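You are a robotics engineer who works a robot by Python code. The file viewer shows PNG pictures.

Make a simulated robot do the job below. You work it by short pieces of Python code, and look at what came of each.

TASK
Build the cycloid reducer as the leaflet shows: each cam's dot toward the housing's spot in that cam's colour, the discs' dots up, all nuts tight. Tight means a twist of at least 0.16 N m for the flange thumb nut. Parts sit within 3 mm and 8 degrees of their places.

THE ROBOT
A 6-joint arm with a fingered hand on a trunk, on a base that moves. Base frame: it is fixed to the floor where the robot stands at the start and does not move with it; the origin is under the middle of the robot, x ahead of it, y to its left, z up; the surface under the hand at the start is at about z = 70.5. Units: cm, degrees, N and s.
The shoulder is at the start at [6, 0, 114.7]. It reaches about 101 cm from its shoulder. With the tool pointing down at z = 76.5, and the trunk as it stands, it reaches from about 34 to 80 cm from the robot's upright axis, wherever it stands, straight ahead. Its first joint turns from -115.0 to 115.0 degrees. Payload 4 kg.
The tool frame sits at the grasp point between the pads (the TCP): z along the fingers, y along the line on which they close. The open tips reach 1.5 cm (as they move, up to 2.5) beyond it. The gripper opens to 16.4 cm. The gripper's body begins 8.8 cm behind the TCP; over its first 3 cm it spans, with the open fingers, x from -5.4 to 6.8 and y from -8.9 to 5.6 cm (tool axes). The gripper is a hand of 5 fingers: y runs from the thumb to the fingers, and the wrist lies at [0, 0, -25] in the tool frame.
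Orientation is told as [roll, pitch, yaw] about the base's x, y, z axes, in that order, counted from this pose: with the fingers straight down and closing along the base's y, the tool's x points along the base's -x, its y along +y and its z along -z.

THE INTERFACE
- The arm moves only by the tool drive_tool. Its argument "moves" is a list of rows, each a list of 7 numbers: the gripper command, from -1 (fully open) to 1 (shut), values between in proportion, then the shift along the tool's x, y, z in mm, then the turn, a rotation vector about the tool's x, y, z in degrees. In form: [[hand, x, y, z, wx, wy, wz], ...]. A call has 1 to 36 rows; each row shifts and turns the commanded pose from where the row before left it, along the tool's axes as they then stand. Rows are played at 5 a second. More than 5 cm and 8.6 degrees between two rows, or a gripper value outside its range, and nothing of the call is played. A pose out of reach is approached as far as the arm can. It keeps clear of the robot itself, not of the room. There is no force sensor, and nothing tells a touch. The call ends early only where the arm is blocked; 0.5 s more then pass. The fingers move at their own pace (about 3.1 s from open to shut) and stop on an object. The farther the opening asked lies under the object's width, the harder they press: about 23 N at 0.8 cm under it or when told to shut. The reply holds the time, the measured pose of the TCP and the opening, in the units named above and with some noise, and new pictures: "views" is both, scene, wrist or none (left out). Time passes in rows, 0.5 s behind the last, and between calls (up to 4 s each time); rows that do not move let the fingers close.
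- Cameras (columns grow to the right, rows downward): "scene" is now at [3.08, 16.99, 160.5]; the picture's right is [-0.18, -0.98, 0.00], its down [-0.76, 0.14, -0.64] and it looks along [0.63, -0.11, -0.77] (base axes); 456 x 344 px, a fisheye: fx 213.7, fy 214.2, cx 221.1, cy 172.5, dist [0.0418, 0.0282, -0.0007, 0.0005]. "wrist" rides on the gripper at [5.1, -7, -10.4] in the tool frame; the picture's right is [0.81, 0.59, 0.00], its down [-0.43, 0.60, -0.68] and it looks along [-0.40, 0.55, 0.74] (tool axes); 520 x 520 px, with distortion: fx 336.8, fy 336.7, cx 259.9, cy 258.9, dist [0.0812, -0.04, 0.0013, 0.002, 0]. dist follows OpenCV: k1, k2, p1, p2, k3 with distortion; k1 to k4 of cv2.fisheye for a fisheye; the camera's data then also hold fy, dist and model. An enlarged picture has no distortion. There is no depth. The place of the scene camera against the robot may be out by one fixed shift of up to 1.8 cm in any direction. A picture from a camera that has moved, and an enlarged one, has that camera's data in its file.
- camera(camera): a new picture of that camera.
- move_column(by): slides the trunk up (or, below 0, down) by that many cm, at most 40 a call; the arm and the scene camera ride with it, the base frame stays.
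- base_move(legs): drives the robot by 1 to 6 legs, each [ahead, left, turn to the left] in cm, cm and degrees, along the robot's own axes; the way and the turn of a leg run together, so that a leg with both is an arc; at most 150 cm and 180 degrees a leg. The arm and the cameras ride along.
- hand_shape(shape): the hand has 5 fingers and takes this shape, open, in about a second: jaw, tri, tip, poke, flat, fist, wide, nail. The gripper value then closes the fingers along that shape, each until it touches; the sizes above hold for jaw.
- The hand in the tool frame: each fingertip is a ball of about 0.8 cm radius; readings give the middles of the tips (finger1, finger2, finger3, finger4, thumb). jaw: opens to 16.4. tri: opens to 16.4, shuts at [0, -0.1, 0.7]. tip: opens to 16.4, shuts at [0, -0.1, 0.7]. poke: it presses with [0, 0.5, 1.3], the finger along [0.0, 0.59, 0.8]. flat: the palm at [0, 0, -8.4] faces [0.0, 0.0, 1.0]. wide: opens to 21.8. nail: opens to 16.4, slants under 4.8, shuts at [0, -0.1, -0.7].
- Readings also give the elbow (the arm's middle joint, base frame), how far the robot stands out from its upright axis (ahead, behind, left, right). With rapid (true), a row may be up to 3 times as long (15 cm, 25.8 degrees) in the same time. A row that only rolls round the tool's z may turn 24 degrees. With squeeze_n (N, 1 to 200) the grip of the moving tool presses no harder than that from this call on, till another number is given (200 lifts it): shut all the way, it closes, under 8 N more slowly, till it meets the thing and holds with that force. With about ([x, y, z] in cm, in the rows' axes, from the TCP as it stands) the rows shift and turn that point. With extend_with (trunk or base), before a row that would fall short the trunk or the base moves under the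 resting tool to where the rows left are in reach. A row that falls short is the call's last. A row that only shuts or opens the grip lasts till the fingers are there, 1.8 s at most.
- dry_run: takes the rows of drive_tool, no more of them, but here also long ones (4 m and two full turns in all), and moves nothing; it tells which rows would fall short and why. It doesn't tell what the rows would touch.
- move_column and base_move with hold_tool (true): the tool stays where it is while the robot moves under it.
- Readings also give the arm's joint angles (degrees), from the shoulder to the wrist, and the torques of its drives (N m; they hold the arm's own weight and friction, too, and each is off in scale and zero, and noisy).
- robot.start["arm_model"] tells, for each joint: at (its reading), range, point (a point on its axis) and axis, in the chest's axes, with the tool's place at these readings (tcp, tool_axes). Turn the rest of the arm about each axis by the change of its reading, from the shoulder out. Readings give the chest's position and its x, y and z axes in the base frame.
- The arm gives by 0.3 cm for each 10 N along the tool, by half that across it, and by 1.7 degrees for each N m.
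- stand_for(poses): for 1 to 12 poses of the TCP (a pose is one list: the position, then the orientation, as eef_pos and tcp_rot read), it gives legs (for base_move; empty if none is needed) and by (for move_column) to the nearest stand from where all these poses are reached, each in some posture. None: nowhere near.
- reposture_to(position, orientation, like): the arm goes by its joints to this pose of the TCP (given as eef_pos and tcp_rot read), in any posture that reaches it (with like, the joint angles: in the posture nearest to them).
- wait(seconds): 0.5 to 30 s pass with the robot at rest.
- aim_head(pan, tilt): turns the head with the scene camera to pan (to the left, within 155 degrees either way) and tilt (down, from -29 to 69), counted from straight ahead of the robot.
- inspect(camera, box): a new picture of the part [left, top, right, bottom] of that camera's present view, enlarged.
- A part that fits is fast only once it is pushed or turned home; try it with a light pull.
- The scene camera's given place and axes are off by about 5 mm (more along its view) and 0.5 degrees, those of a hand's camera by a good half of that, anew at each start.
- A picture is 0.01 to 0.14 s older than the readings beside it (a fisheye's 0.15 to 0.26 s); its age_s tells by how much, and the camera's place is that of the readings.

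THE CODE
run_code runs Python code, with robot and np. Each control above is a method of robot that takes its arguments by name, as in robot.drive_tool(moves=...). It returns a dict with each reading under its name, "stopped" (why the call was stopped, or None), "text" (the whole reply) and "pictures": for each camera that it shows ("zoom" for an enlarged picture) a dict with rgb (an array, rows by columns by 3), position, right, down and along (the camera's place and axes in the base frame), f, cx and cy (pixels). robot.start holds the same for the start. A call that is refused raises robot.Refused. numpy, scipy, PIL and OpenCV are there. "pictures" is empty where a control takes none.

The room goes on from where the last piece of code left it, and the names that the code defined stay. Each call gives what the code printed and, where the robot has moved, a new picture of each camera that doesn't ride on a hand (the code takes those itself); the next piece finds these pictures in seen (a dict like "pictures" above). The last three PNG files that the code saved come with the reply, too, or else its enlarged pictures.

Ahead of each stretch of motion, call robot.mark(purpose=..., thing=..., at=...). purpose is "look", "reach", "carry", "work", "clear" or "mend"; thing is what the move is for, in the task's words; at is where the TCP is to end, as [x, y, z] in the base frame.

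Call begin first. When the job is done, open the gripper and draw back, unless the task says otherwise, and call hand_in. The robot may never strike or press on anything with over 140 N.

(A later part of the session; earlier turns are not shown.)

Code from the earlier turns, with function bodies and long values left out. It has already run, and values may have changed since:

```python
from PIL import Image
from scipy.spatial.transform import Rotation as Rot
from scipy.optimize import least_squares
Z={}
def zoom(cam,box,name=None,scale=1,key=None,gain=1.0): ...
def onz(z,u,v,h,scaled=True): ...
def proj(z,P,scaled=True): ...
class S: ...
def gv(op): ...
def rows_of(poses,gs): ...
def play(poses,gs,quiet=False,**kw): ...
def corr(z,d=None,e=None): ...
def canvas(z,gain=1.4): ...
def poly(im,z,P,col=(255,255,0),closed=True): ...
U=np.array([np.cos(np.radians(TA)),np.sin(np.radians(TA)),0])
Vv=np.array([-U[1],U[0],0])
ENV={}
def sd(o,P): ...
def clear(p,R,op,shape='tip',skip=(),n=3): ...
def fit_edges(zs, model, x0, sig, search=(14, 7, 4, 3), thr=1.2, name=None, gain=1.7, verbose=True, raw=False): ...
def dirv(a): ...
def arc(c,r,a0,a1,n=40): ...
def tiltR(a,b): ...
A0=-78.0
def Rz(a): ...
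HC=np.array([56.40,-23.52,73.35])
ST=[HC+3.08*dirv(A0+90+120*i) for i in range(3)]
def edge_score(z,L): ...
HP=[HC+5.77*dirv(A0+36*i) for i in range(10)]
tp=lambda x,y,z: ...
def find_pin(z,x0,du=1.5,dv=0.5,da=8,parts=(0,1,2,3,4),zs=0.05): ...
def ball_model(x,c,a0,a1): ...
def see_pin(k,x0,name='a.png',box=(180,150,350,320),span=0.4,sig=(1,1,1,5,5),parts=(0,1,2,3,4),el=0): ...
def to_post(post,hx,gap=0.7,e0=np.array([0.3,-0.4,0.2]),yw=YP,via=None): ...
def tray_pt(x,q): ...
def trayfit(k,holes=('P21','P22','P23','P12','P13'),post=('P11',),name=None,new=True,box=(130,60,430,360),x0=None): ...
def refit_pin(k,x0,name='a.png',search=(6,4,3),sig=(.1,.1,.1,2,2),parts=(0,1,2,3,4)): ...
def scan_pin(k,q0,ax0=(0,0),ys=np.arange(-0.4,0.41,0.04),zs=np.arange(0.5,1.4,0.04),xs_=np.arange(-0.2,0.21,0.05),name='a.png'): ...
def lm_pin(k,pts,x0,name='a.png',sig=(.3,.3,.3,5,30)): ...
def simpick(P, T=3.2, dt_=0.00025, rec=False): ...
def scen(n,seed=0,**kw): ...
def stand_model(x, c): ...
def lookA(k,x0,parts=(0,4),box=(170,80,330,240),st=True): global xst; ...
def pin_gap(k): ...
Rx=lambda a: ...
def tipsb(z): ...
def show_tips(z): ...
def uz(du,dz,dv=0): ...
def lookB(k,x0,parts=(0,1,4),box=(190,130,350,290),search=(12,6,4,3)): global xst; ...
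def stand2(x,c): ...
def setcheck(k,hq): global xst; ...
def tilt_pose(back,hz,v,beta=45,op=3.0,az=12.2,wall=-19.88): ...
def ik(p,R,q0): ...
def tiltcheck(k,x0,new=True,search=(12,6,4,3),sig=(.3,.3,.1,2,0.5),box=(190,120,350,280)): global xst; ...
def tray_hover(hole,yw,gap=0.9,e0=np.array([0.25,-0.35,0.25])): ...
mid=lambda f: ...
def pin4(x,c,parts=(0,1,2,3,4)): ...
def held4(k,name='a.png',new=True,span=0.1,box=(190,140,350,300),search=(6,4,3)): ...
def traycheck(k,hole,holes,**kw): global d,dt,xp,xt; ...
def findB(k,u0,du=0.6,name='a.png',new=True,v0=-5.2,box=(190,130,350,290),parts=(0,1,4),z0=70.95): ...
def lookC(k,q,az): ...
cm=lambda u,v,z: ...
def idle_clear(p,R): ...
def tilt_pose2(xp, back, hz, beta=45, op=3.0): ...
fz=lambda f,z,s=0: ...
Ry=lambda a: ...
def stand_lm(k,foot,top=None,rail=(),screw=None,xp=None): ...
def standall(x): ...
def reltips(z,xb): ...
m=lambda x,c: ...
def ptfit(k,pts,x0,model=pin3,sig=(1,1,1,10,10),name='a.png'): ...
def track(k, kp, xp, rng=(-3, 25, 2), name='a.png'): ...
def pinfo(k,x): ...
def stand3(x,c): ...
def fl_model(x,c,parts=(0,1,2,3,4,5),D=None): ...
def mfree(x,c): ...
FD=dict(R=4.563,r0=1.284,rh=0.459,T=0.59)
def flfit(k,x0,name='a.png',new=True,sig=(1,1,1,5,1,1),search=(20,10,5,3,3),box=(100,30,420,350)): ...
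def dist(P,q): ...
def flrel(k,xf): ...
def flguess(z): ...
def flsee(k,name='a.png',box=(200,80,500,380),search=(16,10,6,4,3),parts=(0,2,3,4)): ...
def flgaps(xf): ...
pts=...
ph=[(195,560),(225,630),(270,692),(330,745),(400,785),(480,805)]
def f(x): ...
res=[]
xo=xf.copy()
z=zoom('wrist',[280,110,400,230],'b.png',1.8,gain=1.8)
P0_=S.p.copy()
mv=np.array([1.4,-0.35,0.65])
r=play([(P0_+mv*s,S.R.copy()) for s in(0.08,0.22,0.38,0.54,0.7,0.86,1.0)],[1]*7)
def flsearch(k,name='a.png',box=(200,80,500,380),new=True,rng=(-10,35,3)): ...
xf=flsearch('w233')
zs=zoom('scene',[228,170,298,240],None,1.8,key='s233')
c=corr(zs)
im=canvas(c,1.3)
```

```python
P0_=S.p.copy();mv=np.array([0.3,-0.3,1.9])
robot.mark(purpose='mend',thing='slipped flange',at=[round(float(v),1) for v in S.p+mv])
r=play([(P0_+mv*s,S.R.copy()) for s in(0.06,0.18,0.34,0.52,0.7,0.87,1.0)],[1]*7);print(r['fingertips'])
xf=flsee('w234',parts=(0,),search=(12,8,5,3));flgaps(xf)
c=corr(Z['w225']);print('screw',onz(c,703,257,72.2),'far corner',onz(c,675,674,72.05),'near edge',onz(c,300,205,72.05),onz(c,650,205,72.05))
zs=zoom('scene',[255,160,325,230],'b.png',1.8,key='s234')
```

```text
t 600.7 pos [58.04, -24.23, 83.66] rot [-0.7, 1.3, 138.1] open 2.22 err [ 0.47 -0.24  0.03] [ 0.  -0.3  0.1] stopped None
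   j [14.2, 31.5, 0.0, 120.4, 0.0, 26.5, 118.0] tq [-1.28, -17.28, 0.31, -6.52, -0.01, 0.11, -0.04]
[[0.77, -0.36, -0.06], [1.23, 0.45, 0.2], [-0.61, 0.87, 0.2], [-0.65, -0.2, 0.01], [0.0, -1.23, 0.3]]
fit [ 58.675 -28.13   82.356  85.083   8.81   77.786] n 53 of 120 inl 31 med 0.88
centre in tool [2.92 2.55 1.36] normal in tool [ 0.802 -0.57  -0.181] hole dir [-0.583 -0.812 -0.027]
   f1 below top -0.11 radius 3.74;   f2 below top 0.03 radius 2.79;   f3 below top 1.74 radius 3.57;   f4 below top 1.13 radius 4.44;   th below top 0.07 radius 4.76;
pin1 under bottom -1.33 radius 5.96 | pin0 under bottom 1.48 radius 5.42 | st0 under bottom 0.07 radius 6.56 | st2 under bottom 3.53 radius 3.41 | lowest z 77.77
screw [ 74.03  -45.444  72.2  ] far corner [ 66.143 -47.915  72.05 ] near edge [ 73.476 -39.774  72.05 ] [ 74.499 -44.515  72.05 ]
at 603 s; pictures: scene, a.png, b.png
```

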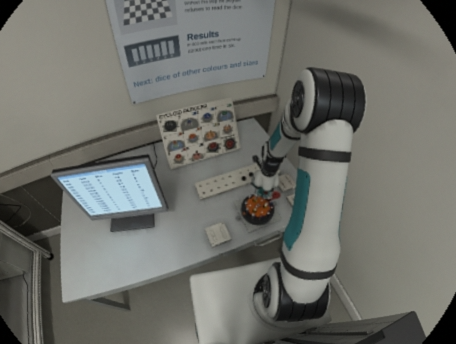

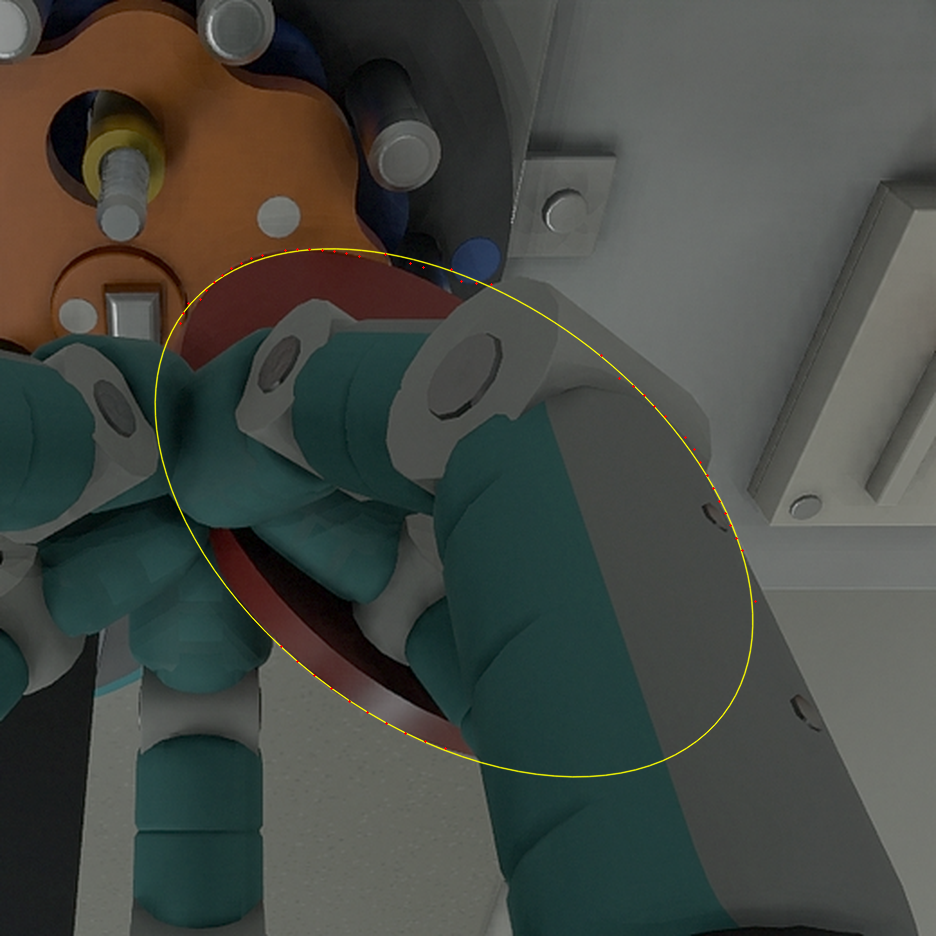

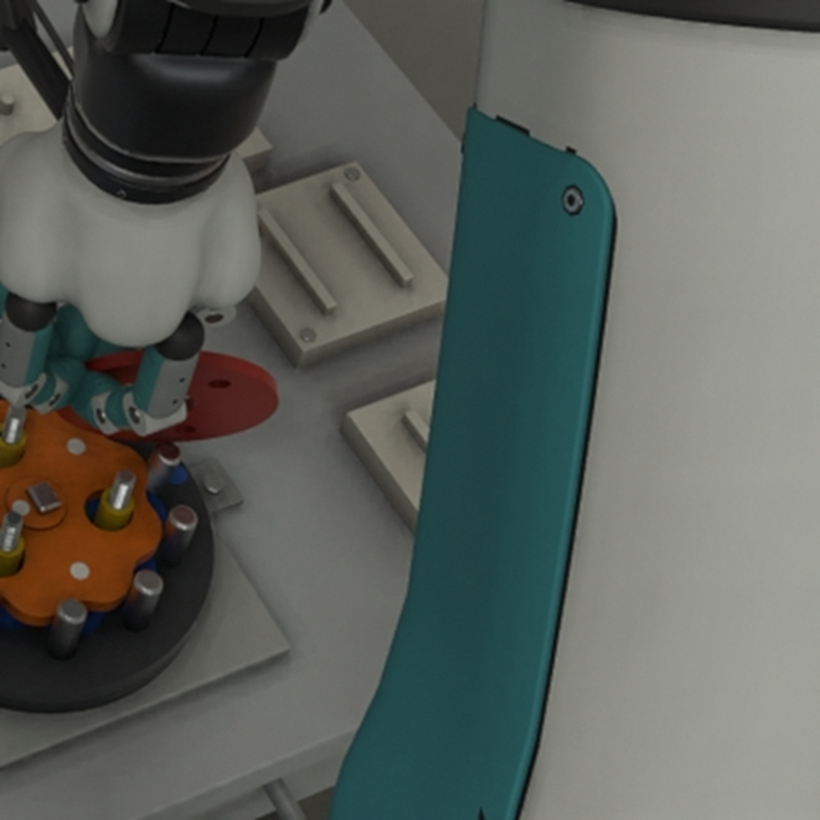

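```python
def flpts(k,top,bot,x0,name='a.png'):
    z=Z[k];c=corr(z)
    def m2(x,c):
        T=tiltR(x[4],x[5]);return [arc([0,0,0],FD['R'],0,360,120)@T.T+x[:3],arc([0,0,-FD['T']],FD['R'],0,360,120)@T.T+x[:3]]
    def f(y):
        P,Q=[proj(c,L) for L in m2(np.r_[y[:3],x0[3],y[3:]],c)];return np.r_[[dist(P,np.array(q)) for q in top],[dist(Q,np.array(q)) for q in bot]]
    so=least_squares(f,np.r_[x0[:3],x0[4:]],x_scale=[.1,.1,.1,1,1],loss='soft_l1',f_scale=3);x=np.r_[so.x[:3],x0[3],so.x[3:]];print(x.round(2),so.fun.round(1))
    im=canvas(c,1.4)
    for P in m2(x,c):poly(im,c,P,(255,255,0),False)
    Image.fromarray(im).save(name);flrel(k,x);return x
xf=flpts('w234',[(185,340),(200,300),(230,270),(270,253),(310,250),(360,257),(410,275),(460,300),(232,535),(262,582),(305,632),(360,676),(420,708),(460,725)],[(280,648),(330,688),(400,730),(470,757)],np.array([58.1,-28.6,82,85,8,82]))
flgaps(xf)
c=corr(Z['s234']);im=canvas(c,1.3)
for P in fl_model(xf,c,(0,1)):poly(im,c,P,(255,255,0),False)
RS=np.array([66.143,-47.915,72.05])+4.42*U+4.42*Vv;print(RS)
poly(im,c,np.array([RS+4.42*(a*U+b*Vv) for a,b in((1,1),(1,-1),(-1,-1),(-1,1),(1,1))]),(0,255,0),False)
Image.fromarray(im).save('b.png')
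```

```text
[ 57.67 -28.4   80.89  85.    20.1   74.75] [1.5 0.4 0.5 0.7 0.1 0.1 0.9 0.4 1.5 1.  3.  1.6 2.1 2.  0.8 1.3 1.1 2.9]
centre in tool [2.33 3.44 2.81] normal in tool [ 0.875 -0.443 -0.196] hole dir [-0.475 -0.864 -0.168]
   f1 below top -0.82 radius 4.76;   f2 below top -0.81 radius 3.85;   f3 below top 0.98 radius 4.43;   f4 below top 0.5 radius 5.29;   th below top -0.46 radius 5.61;
pin1 under bottom -2.27 radius 4.94 | pin0 under bottom 0.19 radius 4.13 | st0 under bottom -0.3 radius 6.28 | st2 under bottom 2.53 radius 2.24 | lowest z 76.31
[ 69.529 -42.661  72.05 ]
at 603 s; pictures: a.png, b.png
```

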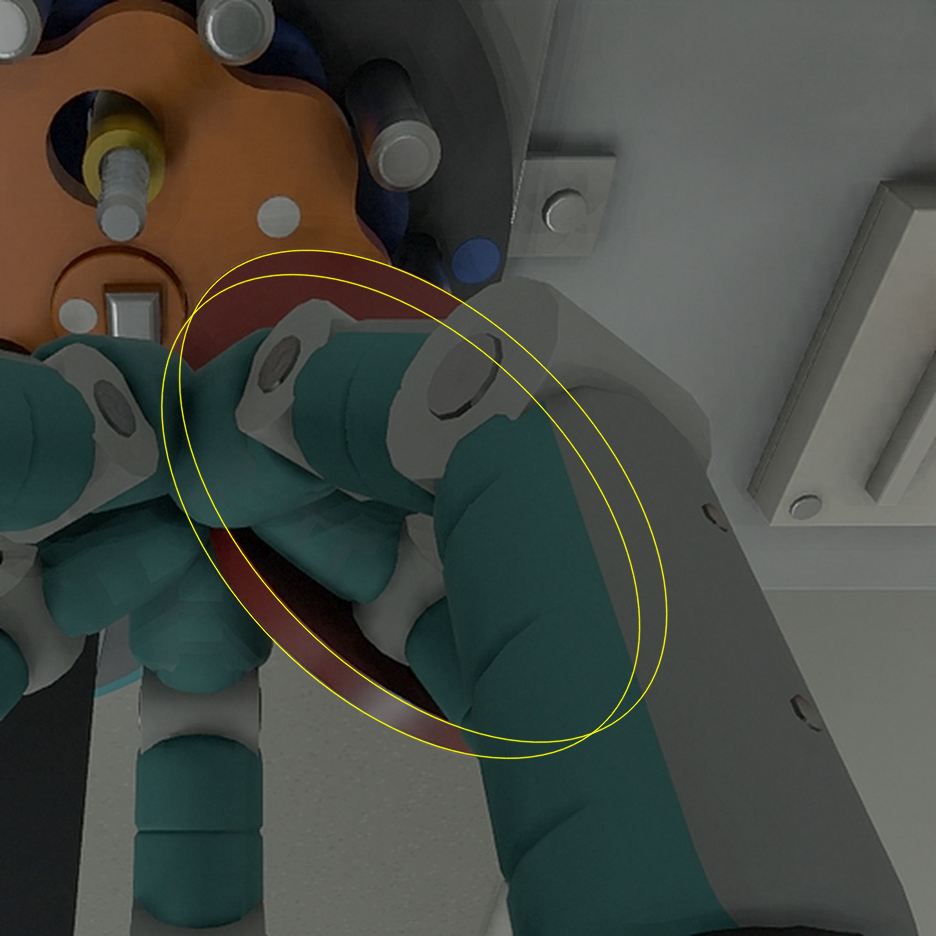

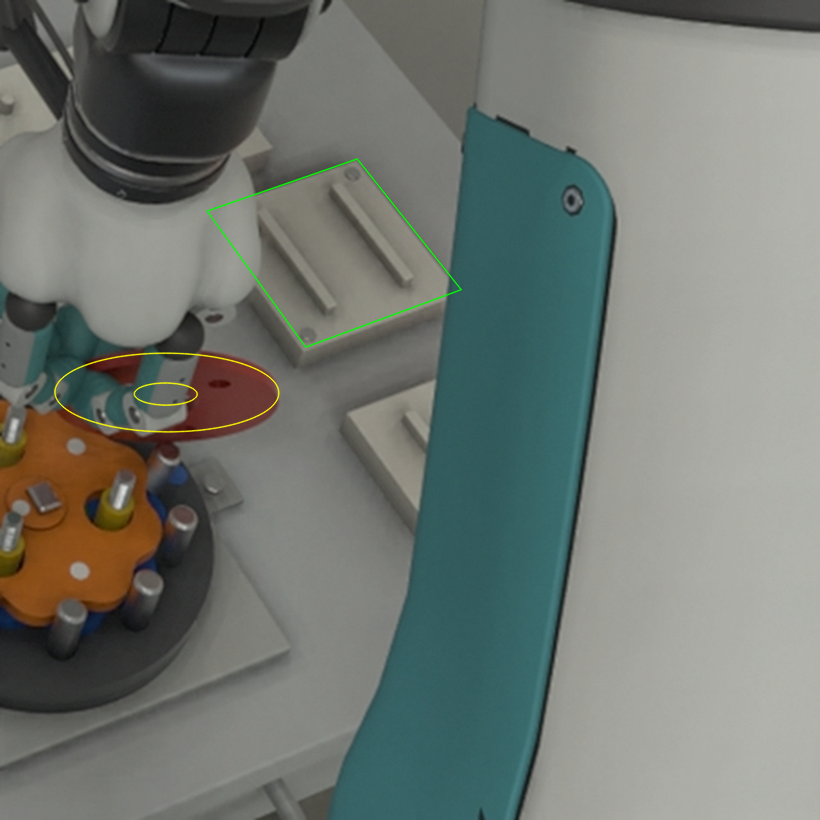

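```python
zs=zoom('scene',[255,180,290,215],'c.png',1.8,key='s235',gain=1.3)
z=zoom('wrist',[230,130,410,350],'a.png',1.6,key='w235',gain=1.7)
print(zs['rgb'].shape,z['rgb'].shape)
```

```text
(456, 456, 3) (520, 520, 3)
at 605 s; pictures: c.png, a.png
```

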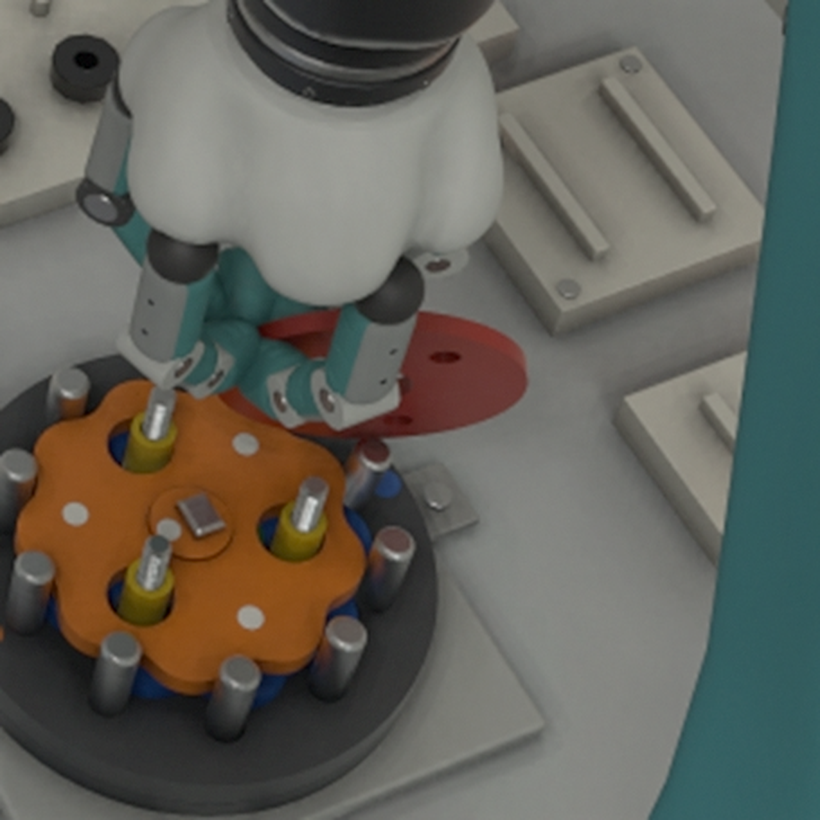

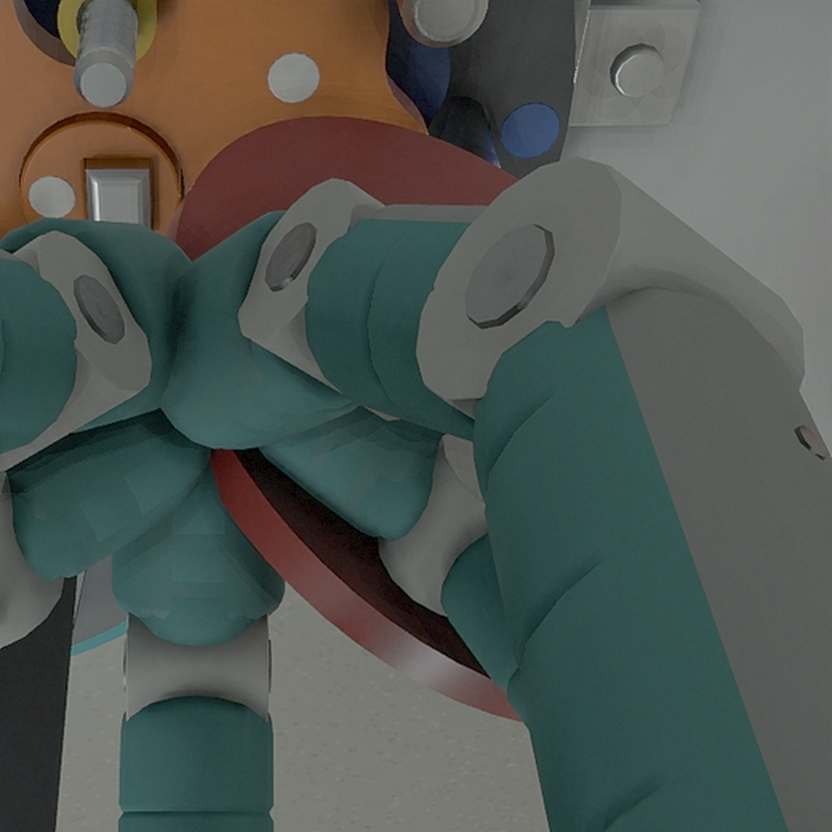

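```python
cs=corr(Z['s235']);cw=corr(Z['w235'])
anc=[(HP[0]+[0,0,3.4],(376,453)),(HP[9]+[0,0,3.4],(394,542)),(HP[8]+[0,0,3.4],(346,632)),(np.r_[ST[2][:2],78.43],(314,486)),(np.r_[ST[0][:2],78.43],(162,394))]
off=np.array([np.array(q)-proj(cs,P)[0] for P,q in anc]);print(off.round(0));off=off.mean(0)
# wrist frame offset from stud 0 top and the blue spot
print('wrist anchors',onz(cw,101,84,78.43)-np.r_[ST[0][:2],78.43],onz(cw,531,130,73.38)-(HC+7.11*dirv(A0)))
wt=[(177,232),(195,180),(235,140),(280,121),(330,116),(390,124),(450,145),(510,176),(237,455),(275,510),(330,570),(400,628),(480,672)]
wb=[(215,475),(250,545),(300,597),(380,659),(450,697),(515,720)]
st=[(270,322),(320,311),(440,314),(490,328)]
sb=[(225,395),(260,420),(330,436),(400,437),(460,427),(505,409),(527,380),(285,338),(440,327),(490,341)]
sh=[(445,357),(398,420)]
def m2(x):
    T=tiltR(x[4],x[5]);return [arc([0,0,0],FD['R'],0,360,120)@T.T+x[:3],arc([0,0,-FD['T']],FD['R'],0,360,120)@T.T+x[:3],np.array([3.08*dirv(x[3]+120*i)-[0,0,FD['T']] for i in range(3)])@T.T+x[:3]]
def f(x):
    L=m2(x);Pw=[proj(cw,l) for l in L[:2]];Ps=[proj(cs,l)+off for l in L]
    return np.r_[[dist(Pw[0],np.array(q)) for q in wt],[dist(Pw[1],np.array(q)) for q in wb],[dist(Ps[0],np.array(q))*0.6 for q in st],[dist(Ps[1],np.array(q))*0.6 for q in sb],[np.linalg.norm(Ps[2]-q,axis=1).min()*0.3 for q in sh]]
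res=[]
for an in(60,100,140):
    x0=xf.copy();x0[3]=an;so=least_squares(f,x0,x_scale=[.1,.1,.1,1,1,1],loss='soft_l1',f_scale=3);res.append((so.cost,so.x,so.fun))
res.sort(key=lambda t:t[0]);xf=res[0][1];print(xf.round(2),res[0][2].round(1));flrel('w235',xf);flgaps(xf)
n=tiltR(xf[4],xf[5])@[0,0,1.];print('normal az',np.degrees(np.arctan2(n[1],n[0])),'tilt',np.degrees(np.arccos(n[2])))
```

```text
[[ 6. 11.]
 [-2.  0.]
 [-2.  1.]
 [-3.  0.]
 [-4.  0.]]
wrist anchors [0.085 0.005 0.   ] [ 0.085 -0.041  0.03 ]
[ 57.82 -28.39  81.04  78.66  19.59  75.82] [0.3 0.7 0.1 0.4 0.3 0.3 0.7 1.1 0.7 0.3 0.4 0.7 1.6 8.  3.5 2.  0.1 0.6 0.5 0.9 0.7 1.2 0.9 3.6 1.5 0.4 0.1 0.3 0.4 0.2 1.7 2.3 2.1 0.5 0.3]
centre in tool [2.45 3.33 2.65] normal in tool [ 0.873 -0.453 -0.181] hole dir [-0.468 -0.882 -0.051]
   f1 below top -0.63 radius 4.66;   f2 below top -0.62 radius 3.74;   f3 below top 1.18 radius 4.32;   f4 below top 0.69 radius 5.18;   th below top -0.29 radius 5.51;
pin1 under bottom -2.19 radius 5.01 | pin0 under bottom 0.3 radius 4.27 | st0 under bottom -0.22 radius 6.29 | st2 under bottom 2.67 radius 2.37 | lowest z 76.45
normal az -14.485583595637536 tilt 78.3080506532126
at 605 s; pictures: none, as the robot has not moved
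```

```python
AM=robot.start['arm_model']
def fk(q):
    p=np.array(AM['tcp'],float);R=np.array(AM['tool_axes'],float).T
    for i in (6,5,4,3,1,0):
        Q=Rot.from_rotvec(np.radians(q[i]-AM['at'][i])*np.array(AM['axis'][i])/np.linalg.norm(AM['axis'][i])).as_matrix();o=np.array(AM['point'][i]);p=o+Q@(p-o);R=Q@R
    Cm=np.array(S.last['chest axes']).T;return np.array(S.last['chest position'])+Cm@p,Cm@R
def ikq(p,R,q0):
    ix=[0,1,3,4,5,6];q=np.array(q0,float)
    def f(y):
        q[ix]=y;a,B=fk(q);return np.r_[a-p,np.degrees(Rot.from_matrix(B@R.T).as_rotvec())*0.5]
    so=least_squares(f,np.array(q0,float)[ix]);q[ix]=so.x;return q.copy()
print(fk(S.last['joint angles'])[0],S.last['eef_pos'])
FLc,FLR=S.FL;piv=np.array([0.3,0.5,0.3]);n_az=-14.5
def flpose(p,R,extra=0):
    n0=FLR[:,2];ax=np.cross([0,0,-1],n0);ax/=np.linalg.norm(ax);Q=Rot.from_rotvec(np.radians(extra)*ax).as_matrix()
    c=p+R@(piv+Q@(FLc-piv));M=R@Q@FLR;ring=np.concatenate([arc([0,0,h],4.56,0,360,37) for h in(0,-0.59)])@M.T+c
    return c,M[:,2],ring
def path_fl(N=19,beta=56,dyaw=26.5):
    P0=S.p+S.R@piv;Rf=Rz(dyaw)@Rot.from_rotvec(-np.radians(beta)*dirv(n_az+90)).as_matrix()@S.R
    c,n,ring=flpose(-Rf@piv,Rf,5);low=ring[ring[:,2].argmin()]
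    P1=np.r_[(RS+0.1*U)[:2]-c[:2],72.05+1.6-low[2]]-[0.3,-0.3,0.1]
    out=[(P0+0.3*dirv(n_az)+[0,0,0.05]-S.R@piv,S.R.copy()),(P0+0.7*dirv(n_az)+[0,-0.1,0.35]-S.R@piv,S.R.copy())];Pa=P0+0.7*dirv(n_az)+[0,-0.1,0.35]
    for i in range(1,N+1):
        t=i/N;s=(1-np.cos(np.pi*t))/2;s=0.85*s+0.15*t
        sl=min(1,t/0.9);sl=0.5*sl+0.5*(1-np.cos(np.pi*sl))/2;sy=min(1,t/0.45);sy=(1-np.cos(np.pi*sy))/2
        Rn=Rz(dyaw*sy)@Rot.from_rotvec(-np.radians(beta*sl)*dirv(n_az+90)).as_matrix()@S.R
        P=Pa+(P1-Pa)*[s,s,np.clip((s-0.15)/0.85,0,1)]+[0,0,0.7*min(1,i/2)*(1-s)]
        out.append((P-Rn@piv,Rn))
    return out
poses=path_fl();q=S.last['joint angles'];EN={k:v for k,v in ENV.items() if k not in('red','bstand','rail1','rail2')};EN['rstand']=('box',RS,(4.42,4.42),72.05)
for p,R in poses:
    q=ikq(p+[0.3,-0.3,0.1],R,q);c,n,ring=flpose(p+[0.3,-0.3,0.1],R,5)
    g=min((float(sd(o,ring).min()),k) for k,o in EN.items())
    print(p.round(1),q.round(0),'tilt',np.degrees(np.arccos(n[2])).round(0),'low',ring[:,2].min().round(1),round(g[0],1),g[1],clear(p+[0.3,-0.3,0.1],R,1.0,'jaw',skip=('red',),n=1))
rows=np.array(rows_of(poses,[1]*len(poses)));print(np.linalg.norm(rows[:,4:],axis=1).round(1),np.linalg.norm(rows[:,1:4],axis=1).round(0))
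```

```text
[ 57.924 -24.256  83.764] [58.04, -24.23, 83.66]
[ 57.9 -24.1  83.7] [ 14.  32.   0. 120.  -0.  27. 118.] tilt 83.0 low 76.5 -0.2 Q0 [(3.73, 'st12', 'th')]
[ 58.2 -24.3  84. ] [ 14.  32.   0. 119.  -0.  28. 118.] tilt 83.0 low 76.8 0.1 Q0 [(4.04, 'st12', 'th')]
[ 58.3 -24.5  84.3] [ 15.  31.   0. 120.  -0.  26. 117.] tilt 82.0 low 77.2 0.4 Q0 [(4.42, 'st12', 'th')]
[ 58.5 -24.8  84.6] [ 15.  30.   0. 122.   1.  23. 113.] tilt 79.0 low 77.5 1.1 Q0 [(4.75, 'st12', 'f4')]
[ 58.8 -25.3  84.6] [ 16.  29.   0. 123.   3.  20. 106.] tilt 76.0 low 77.5 1.2 Q1 [(4.77, 'st12', 'f4')]
[ 59.1 -26.   84.6] [ 18.  29.   0. 124.  10.  16.  93.] tilt 73.0 low 77.6 1.4 Q1 [(4.88, 'st12', 'f4')]
[ 59.5 -26.8  84.3] [ 20.  29.   0. 126.  26.  13.  72.] tilt 70.0 low 77.5 1.7 Q1 [(4.96, 'st12', 'f4')]
[ 59.9 -27.8  83.8] [ 22.  30.   0. 126.  52.  11.  39.] tilt 66.0 low 77.1 2.2 Q1 [(4.84, 'st252', 'f4')]
[ 60.5 -28.8  83.2] [ 25.  32.   0. 126.  77.  13.   8.] tilt 62.0 low 76.7 2.8 Q1 [(4.61, 'st252', 'f4')]
[ 61.  -29.9  82.6] [ 28.  34.   0. 126.  94.  17. -13.] tilt 58.0 low 76.3 3.5 Q1 [(4.14, 'Q1', 'f4')]
[ 61.7 -31.   81.9] [ 31.  37.   0. 125. 106.  21. -27.] tilt 53.0 low 75.9 4.3 Q1 [(3.97, 'Q1', 'f4')]
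[ 62.3 -32.1  81.2] [ 33.  39.   0. 124. 112.  26. -36.] tilt 49.0 low 75.5 4.0 rstand [(3.87, 'Q0', 'f4')]
[ 62.9 -33.3  80.6] [ 35.  42.   0. 123. 116.  31. -41.] tilt 45.0 low 75.2 3.3 rstand [(3.72, 'Q0', 'f4')]
[ 63.5 -34.4  79.9] [ 37.  45.   0. 121. 118.  35. -45.] tilt 41.0 low 74.9 2.9 rstand [(3.5, 'Q0', 'f4')]
[ 64.1 -35.4  79.3] [ 39.  48.   0. 120. 118.  40. -48.] tilt 38.0 low 74.6 2.6 rstand [(3.65, 'Q0', 'f4')]
[ 64.6 -36.3  78.8] [ 41.  51.   0. 118. 119.  44. -49.] tilt 35.0 low 74.4 2.4 rstand [(4.15, 'Q0', 'f4')]
[ 65.  -37.1  78.3] [ 42.  53.   0. 116. 119.  47. -51.] tilt 32.0 low 74.2 2.2 rstand [(4.06, 'rstand', 'f3')]
[ 65.4 -37.8  77.9] [ 43.  55.   0. 114. 119.  49. -51.] tilt 29.0 low 74.1 2.0 rstand [(3.5, 'rstand', 'f3')]
[ 65.7 -38.3  77.6] [ 44.  57.   0. 112. 119.  52. -52.] tilt 28.0 low 74.0 1.9 rstand [(3.09, 'ostand', 'f3')]
[ 65.9 -38.7  77.4] [ 44.  58.   0. 112. 118.  52. -51.] tilt 27.0 low 73.8 1.7 rstand [(2.88, 'ostand', 'f3')]
[ 66.  -38.9  77.3] [ 44.  58.   0. 111. 118.  52. -51.] tilt 27.0 low 73.6 1.6 rstand [(2.77, 'rstand', 'f3')]
[0.  0.  2.1 3.4 4.7 5.6 6.  5.8 5.2 4.5 4.2 4.2 4.  3.8 3.6 3.2 2.8 2.4 1.9 0.2 0. ] [ 3.  5.  4.  5.  6.  7.  9. 12. 13. 14. 14. 15. 14. 14. 13. 12. 10.  9.  7.  5.  3.]
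at 605 s; pictures: none, as the robot has not moved
```

```python
def path_fl2(N=22,beta=56,dyaw=26.5):
    P0=S.p+S.R@piv;Rf=Rz(dyaw)@Rot.from_rotvec(-np.radians(beta)*dirv(n_az+90)).as_matrix()@S.R
    c,n,ring=flpose(-Rf@piv,Rf,5);low=ring[ring[:,2].argmin()]
    P1=np.r_[(RS+0.1*U)[:2]-c[:2],72.05+1.6-low[2]]-[0.3,-0.3,0.1]
    out=[(P0+0.3*dirv(n_az)+[0,0,0.05]-S.R@piv,S.R.copy()),(P0+0.7*dirv(n_az)+[0,-0.1,0.35]-S.R@piv,S.R.copy())];Pa=P0+0.7*dirv(n_az)+[0,-0.1,0.35]
    for i in range(1,N+1):
        t=i/N;s=(1-np.cos(np.pi*t))/2;s=0.85*s+0.15*t
        sl=min(1,t/0.92);sl=0.75*sl+0.25*(1-np.cos(np.pi*sl))/2
        yw=np.interp(t,[0,0.08,0.16,0.3,0.42,0.55,0.8,0.92,1],[0,2,9,29,42,43,32,dyaw+1,dyaw])
        Rn=Rz(yw)@Rot.from_rotvec(-np.radians(beta*sl)*dirv(n_az+90)).as_matrix()@S.R
        P=Pa+(P1-Pa)*[s,s,np.clip((s-0.15)/0.85,0,1)]+[0,0,0.7*min(1,i/2)*(1-s)]
        out.append((P-Rn@piv,Rn))
    return out
poses=path_fl2();q=S.last['joint angles'];Q=[q];G=[]
for p,R in poses:
    q=ikq(p+[0.3,-0.3,0.1],R,q);Q.append(q);c,n,ring=flpose(p+[0.3,-0.3,0.1],R,5)
    G.append(min(float(sd(o,ring).min()) for k,o in EN.items()))
Q=np.array(Q);rows=np.array(rows_of(poses,[1]*len(poses)));mx=np.abs(np.diff(Q,axis=0)).max(0);print(mx.round(0),Q[:,5].min(),np.round(G,1),np.linalg.norm(rows[:,4:],axis=1).max())
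if mx.max()<27 and min(G[3:])>0.7 and np.linalg.norm(rows[:,4:],axis=1).max()<8.5:
    robot.mark(purpose='mend',thing='slipped flange',at=[round(float(v),1) for v in poses[-1][0]])
    r=play(poses,[1]*len(poses));print(r['fingertips'])
    z=zoom('wrist',[200,80,500,380],'a.png',1.8,key='w236',gain=1.5);zs=zoom('scene',[255,160,325,230],'b.png',1.8,key='s236')
```

```text
[ 3.  2.  0.  2. 17.  4. 26.] 13.706002048872964 [-0.2  0.1  0.4  1.1  1.2  1.2  1.6  1.8  2.1  2.5  2.9  3.5  4.3  4.   3.3  2.8  2.4  2.2  2.   1.9  1.8  1.8  1.7  1.6] 7.1082539859752245
t 610.6 pos [66.46, -39.18, 77.33] rot [-36.0, 48.7, 148.1] open 1.88 err [ 0.43 -0.31  0.07] [ 0.  -0.5  0.3] stopped None
   j [44.0, 58.3, 0.0, 111.0, 118.0, 52.2, -51.6] tq [-0.58, -20.8, 0.2, -4.57, 0.16, 1.06, 0.0]
[[0.65, -0.41, 0.02], [1.12, 0.65, 0.41], [-0.58, 0.74, 0.26], [-0.65, -0.2, 0.01], [-0.04, -1.09, 0.4]]
at 612 s; pictures: scene, a.png, b.png
```

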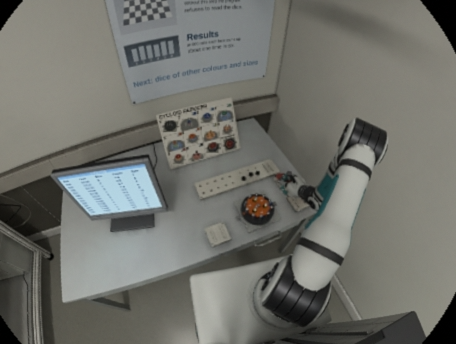

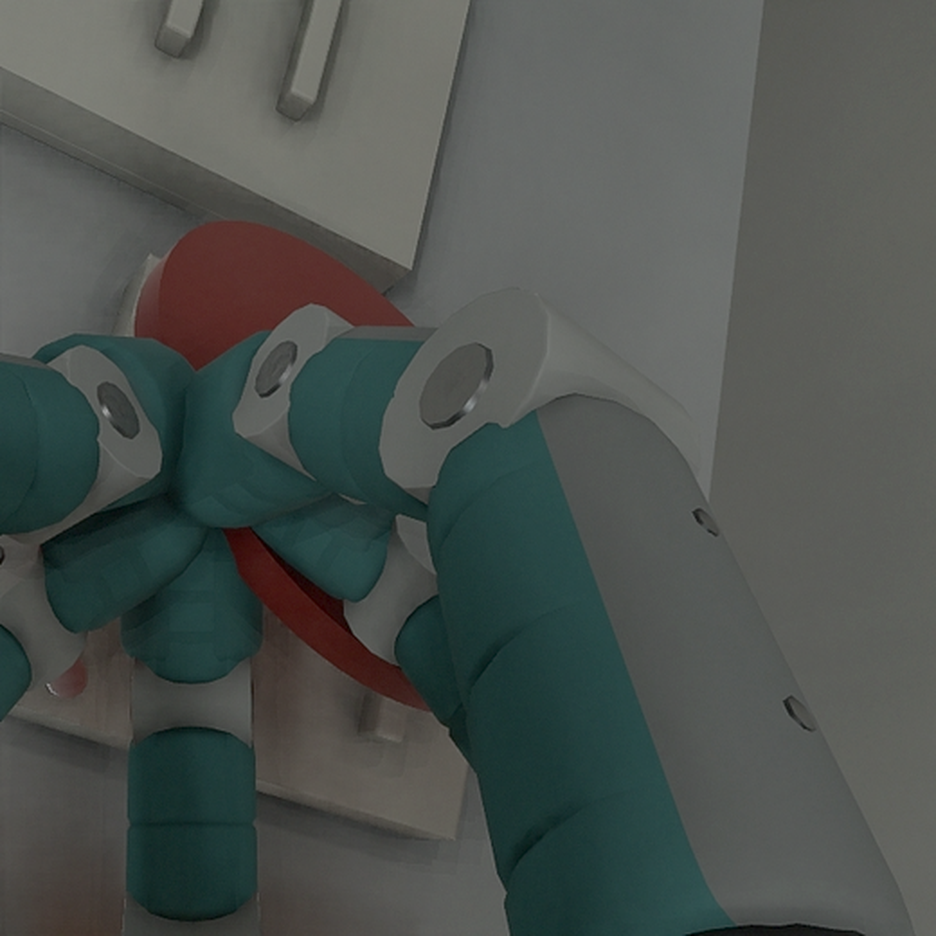

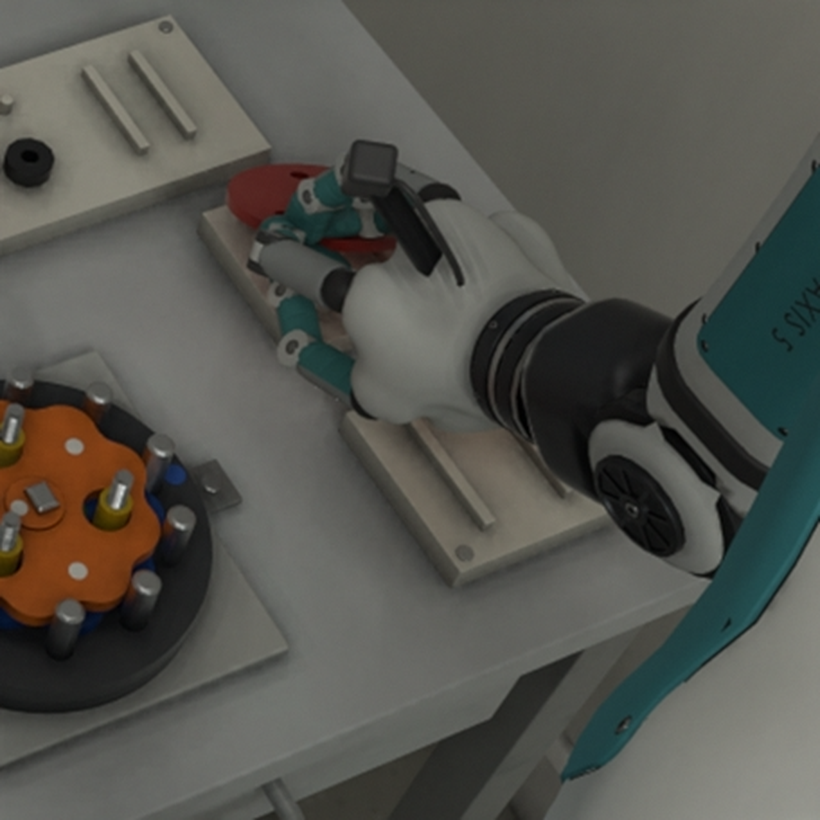

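```python
x0=flguess(Z['w236']);print(x0.round(1))
xf=flpts('w236',[(160,300),(165,262),(185,235),(215,221),(250,223),(300,242),(350,273),(410,325),(252,535),(295,585),(345,630),(395,665)],[(135,330),(141,293),(238,570),(265,603),(310,648),(370,688),(420,708)],x0+[0,0,0,0,0,5])
n=tiltR(xf[4],xf[5])@[0,0,1.];print('normal az',np.degrees(np.arctan2(n[1],n[0])),'tilt',np.degrees(np.arccos(n[2])))
ring=np.concatenate([arc([0,0,h],4.56,0,360,73) for h in(0,-0.59)])@tiltR(xf[4],xf[5]).T+xf[:3];low=ring[ring[:,2].argmin()];print('low',low.round(2),'rel stand',((low-RS)@U).round(2),((low-RS)@Vv).round(2),'centre rel',((xf[:3]-RS)@U).round(2),((xf[:3]-RS)@Vv).round(2))
c=corr(Z['s236']);im=canvas(c,1.3)
for P in fl_model(xf,c,(0,1)):poly(im,c,P,(255,255,0),False)
sq=np.array([RS+4.42*(a*U+b*Vv) for a,b in((1,1),(1,-1),(-1,-1),(-1,1),(1,1))]);poly(im,c,sq,(0,255,0),False)
Image.fromarray(im).save('b.png')
c=corr(Z['w236']);print('corner',onz(c,458,838,72.05)-sq[2],onz(c,152,256,72.05)-sq[0])
```

```text
[ 69.9 -42.5  76.4 105.2  -4.5  21.6]
[ 70.37 -41.84  75.08 105.24   7.94  27.56] [0.9 1.1 0.2 1.  0.  1.  0.5 0.7 2.1 1.2 0.7 1.3 0.5 0.6 1.8 0.6 1.2 0.2 0.4]
centre in tool [1.48 3.16 3.87] normal in tool [ 0.963 -0.245 -0.116] hole dir [-0.259 -0.957 -0.13 ]
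   f1 below top -0.49 radius 5.1;   f2 below top -0.64 radius 4.05;   f3 below top 1.0 radius 4.52;   f4 below top 0.81 radius 5.3;   th below top 0.05 radius 5.51;
normal az -16.07647732164024 tilt 28.68438766062242
low [ 73.97 -42.78  72.38] rel stand 4.31 -1.06 centre rel 1.0 0.63
corner [-0.047  0.063  0.   ] [-0.09   0.097  0.   ]
at 612 s; pictures: a.png, b.png
```

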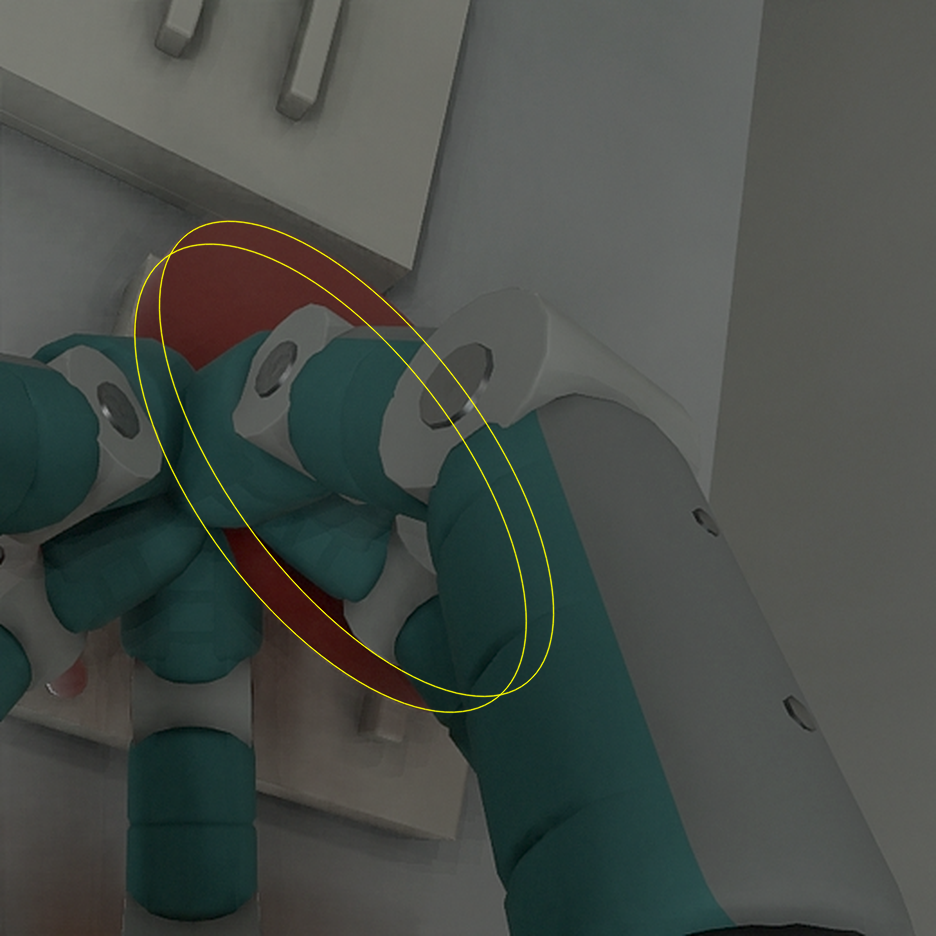

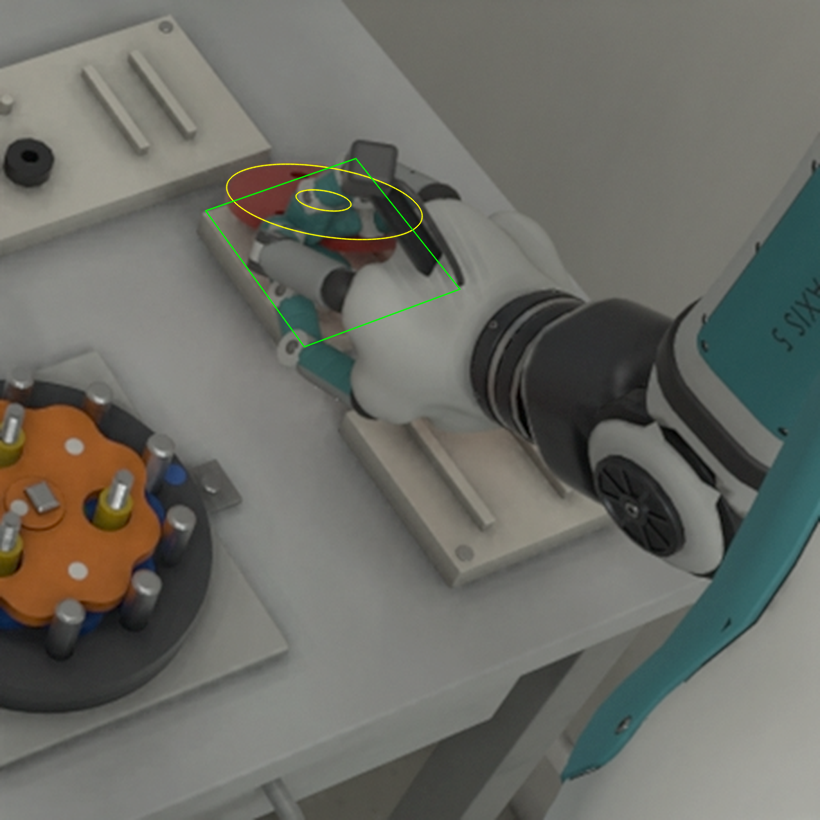

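```python
P0_=S.p.copy();mv=0.75*dirv(164)-0.3*U-0.6*Vv+[0,0,-1.9]
for s in (1,):print(clear(P0_+mv+[0.4,-0.3,0.07],S.R,1.0,'jaw',skip=('red',),n=2))
back=-S.R[:,2]
print(clear(P0_+mv+[0.4,-0.3,0.07]+0.9*back+[0,0,0.3],S.R,3.6,'jaw',skip=('red',),n=2))
robot.mark(purpose='mend',thing='slipped flange',at=[round(float(v),1) for v in P0_+mv])
r=play([(P0_+mv*s,S.R.copy()) for s in(0.08,0.22,0.4,0.6,0.78,0.92,1.0)],[1]*7);print(r['fingertips'])
z=zoom('wrist',[200,80,500,380],'a.png',1.8,key='w237',gain=1.5);zs=zoom('scene',[255,160,325,230],'b.png',1.8,key='s237')
```

```text
[(0.8, 'ostand', 'f3'), (0.92, 'rstand', 'f3')]
[(0.89, 'ostand', 'f3'), (0.95, 'rstand', 'f3')]
t 613.7 pos [65.59, -39.68, 75.57] rot [-36.0, 48.8, 148.1] open 1.89 err [ 0.44 -0.37  0.21] [-0.  -0.6  0.3] stopped None
   j [45.4, 61.1, 0.0, 109.7, 117.6, 53.2, -53.2] tq [-0.55, -21.07, 0.21, -3.57, 0.07, 0.74, 0.03]
[[0.65, -0.41, 0.02], [1.18, 0.51, 0.24], [-0.6, 0.85, 0.43], [-0.66, -0.2, 0.02], [-0.04, -1.09, 0.4]]
at 615 s; pictures: scene, a.png, b.png
```

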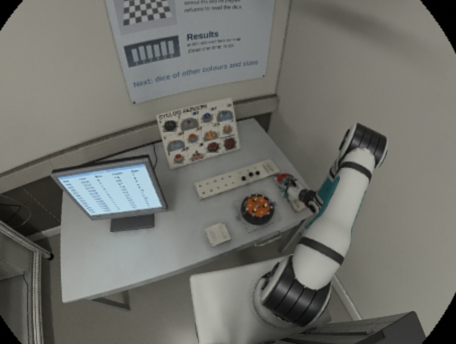

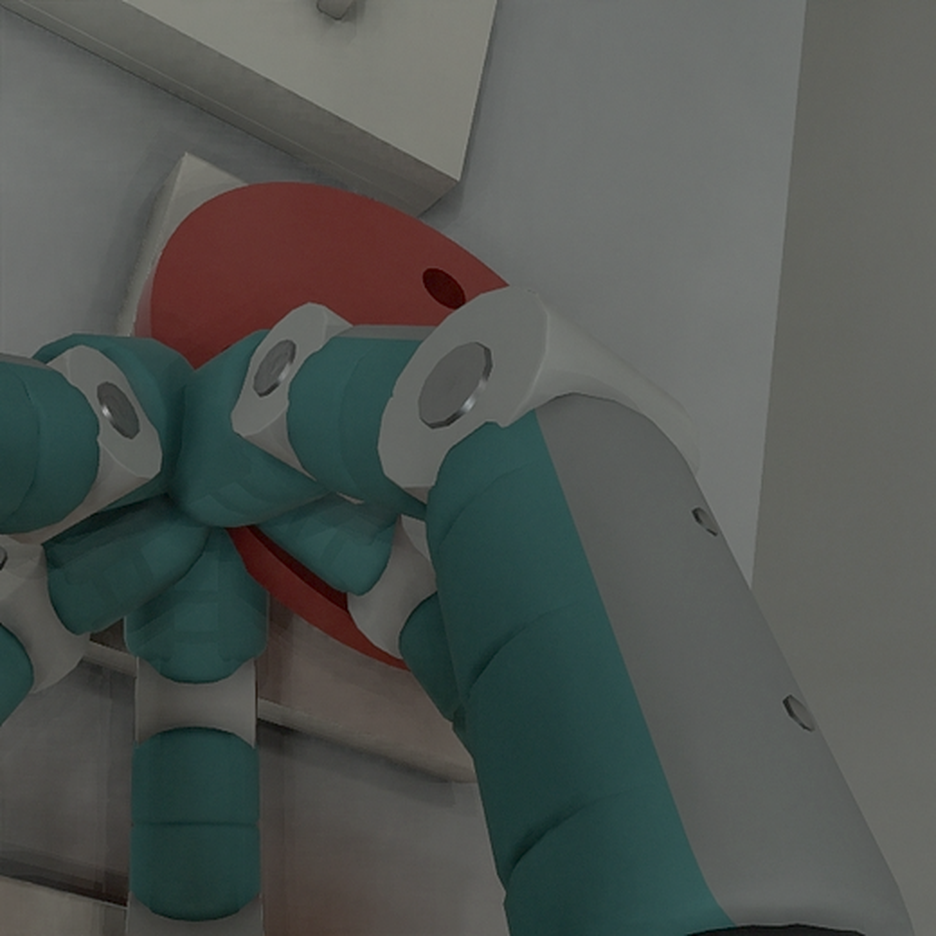

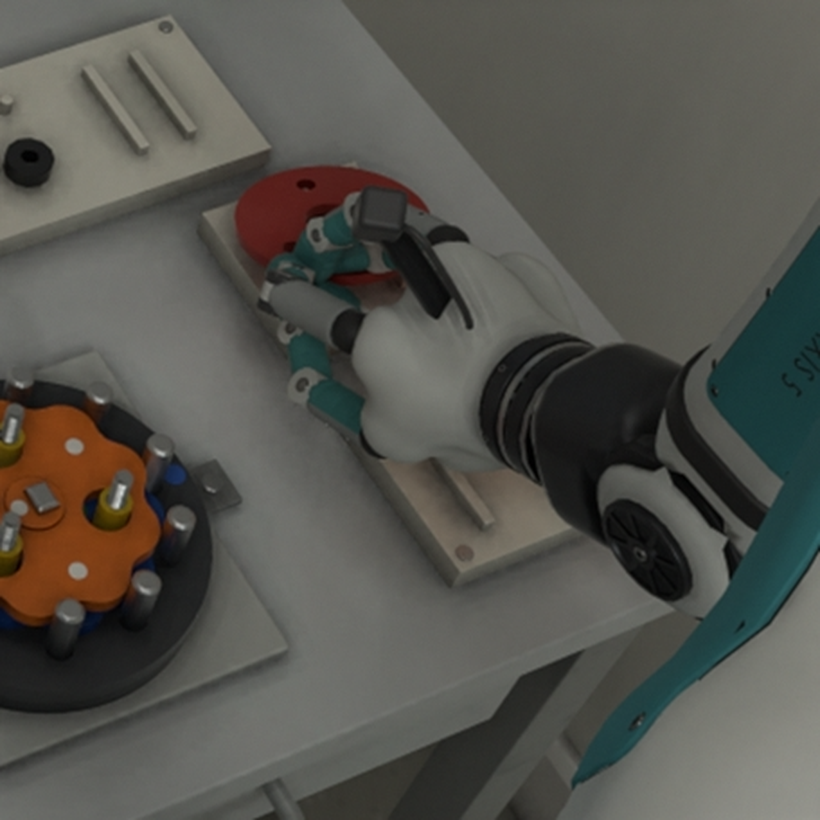

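```python
P0_=S.p.copy();back=-S.R[:,2];bh=np.r_[back[:2],0]/np.linalg.norm(back[:2])
robot.mark(purpose='mend',thing='slipped flange',at=[round(float(v),1) for v in P0_+1.8*bh+[0,0,0.9]])
ps=[P0_,P0_+0.15*bh,P0_+0.55*bh+[0,0,0.1],P0_+1.1*bh+[0,0,0.35],P0_+1.6*bh+[0,0,0.7],P0_+1.9*bh+[0,0,1.0]]
r=play([(p,S.R.copy()) for p in ps],[gv(3.0),gv(3.4),gv(3.4),gv(3.4),gv(3.4),gv(3.4)],squeeze_n=200);print(r['fingertips'])
z=zoom('wrist',[180,60,480,360],None,1.8,key='w238',gain=1.5);zs=zoom('scene',[255,160,325,230],'b.png',1.8,key='s238')
best=(-1,None);c=corr(z)
for a in np.arange(-1.5,1.51,0.1):
    for b in np.arange(-1.5,1.51,0.1):
        x=np.r_[RS[0]+a,RS[1]+b,73.34,0,0,0];s=edge_score(z,fl_model(x,c,(0,1)))
        if s>best[0]:best=(s,x)
x=best[1];best=(-1,None)
for an in np.arange(0,120,1.5):
    x[3]=an;s=edge_score(z,fl_model(x,c,(2,3,4)))
    if s>best[0]:best=(s,x.copy())
xf=fit_edges(z,fl_model,best[1],[.5,.5,.3,5,1,1],search=(10,6,4,3),name='a.png',gain=1.4)
print('centre rel',((xf[:3]-RS)@U).round(2),((xf[:3]-RS)@Vv).round(2))
```

```text
t 616.7 pos [63.65, -39.97, 76.32] rot [-35.9, 48.5, 148.0] open 3.41 err [ 0.36 -0.27 -0.04] [ 0.1 -0.3  0.1] stopped None
   j [47.5, 59.2, 0.0, 112.5, 116.0, 53.6, -53.9] tq [-1.11, -20.78, 0.41, -4.26, 0.06, 1.31, -0.05]
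[[2.25, -0.78, 0.66], [1.52, 2.04, 0.69], [-1.55, 2.07, 0.72], [-2.24, -0.89, 0.56], [-0.04, -2.51, 0.62]]
fit [ 69.549 -42.808  73.427   6.644   0.06    0.043] n 106 of 248 inl 102 med 0.06
centre rel -0.01 -0.15
at 617 s; pictures: scene, b.png, a.png
```

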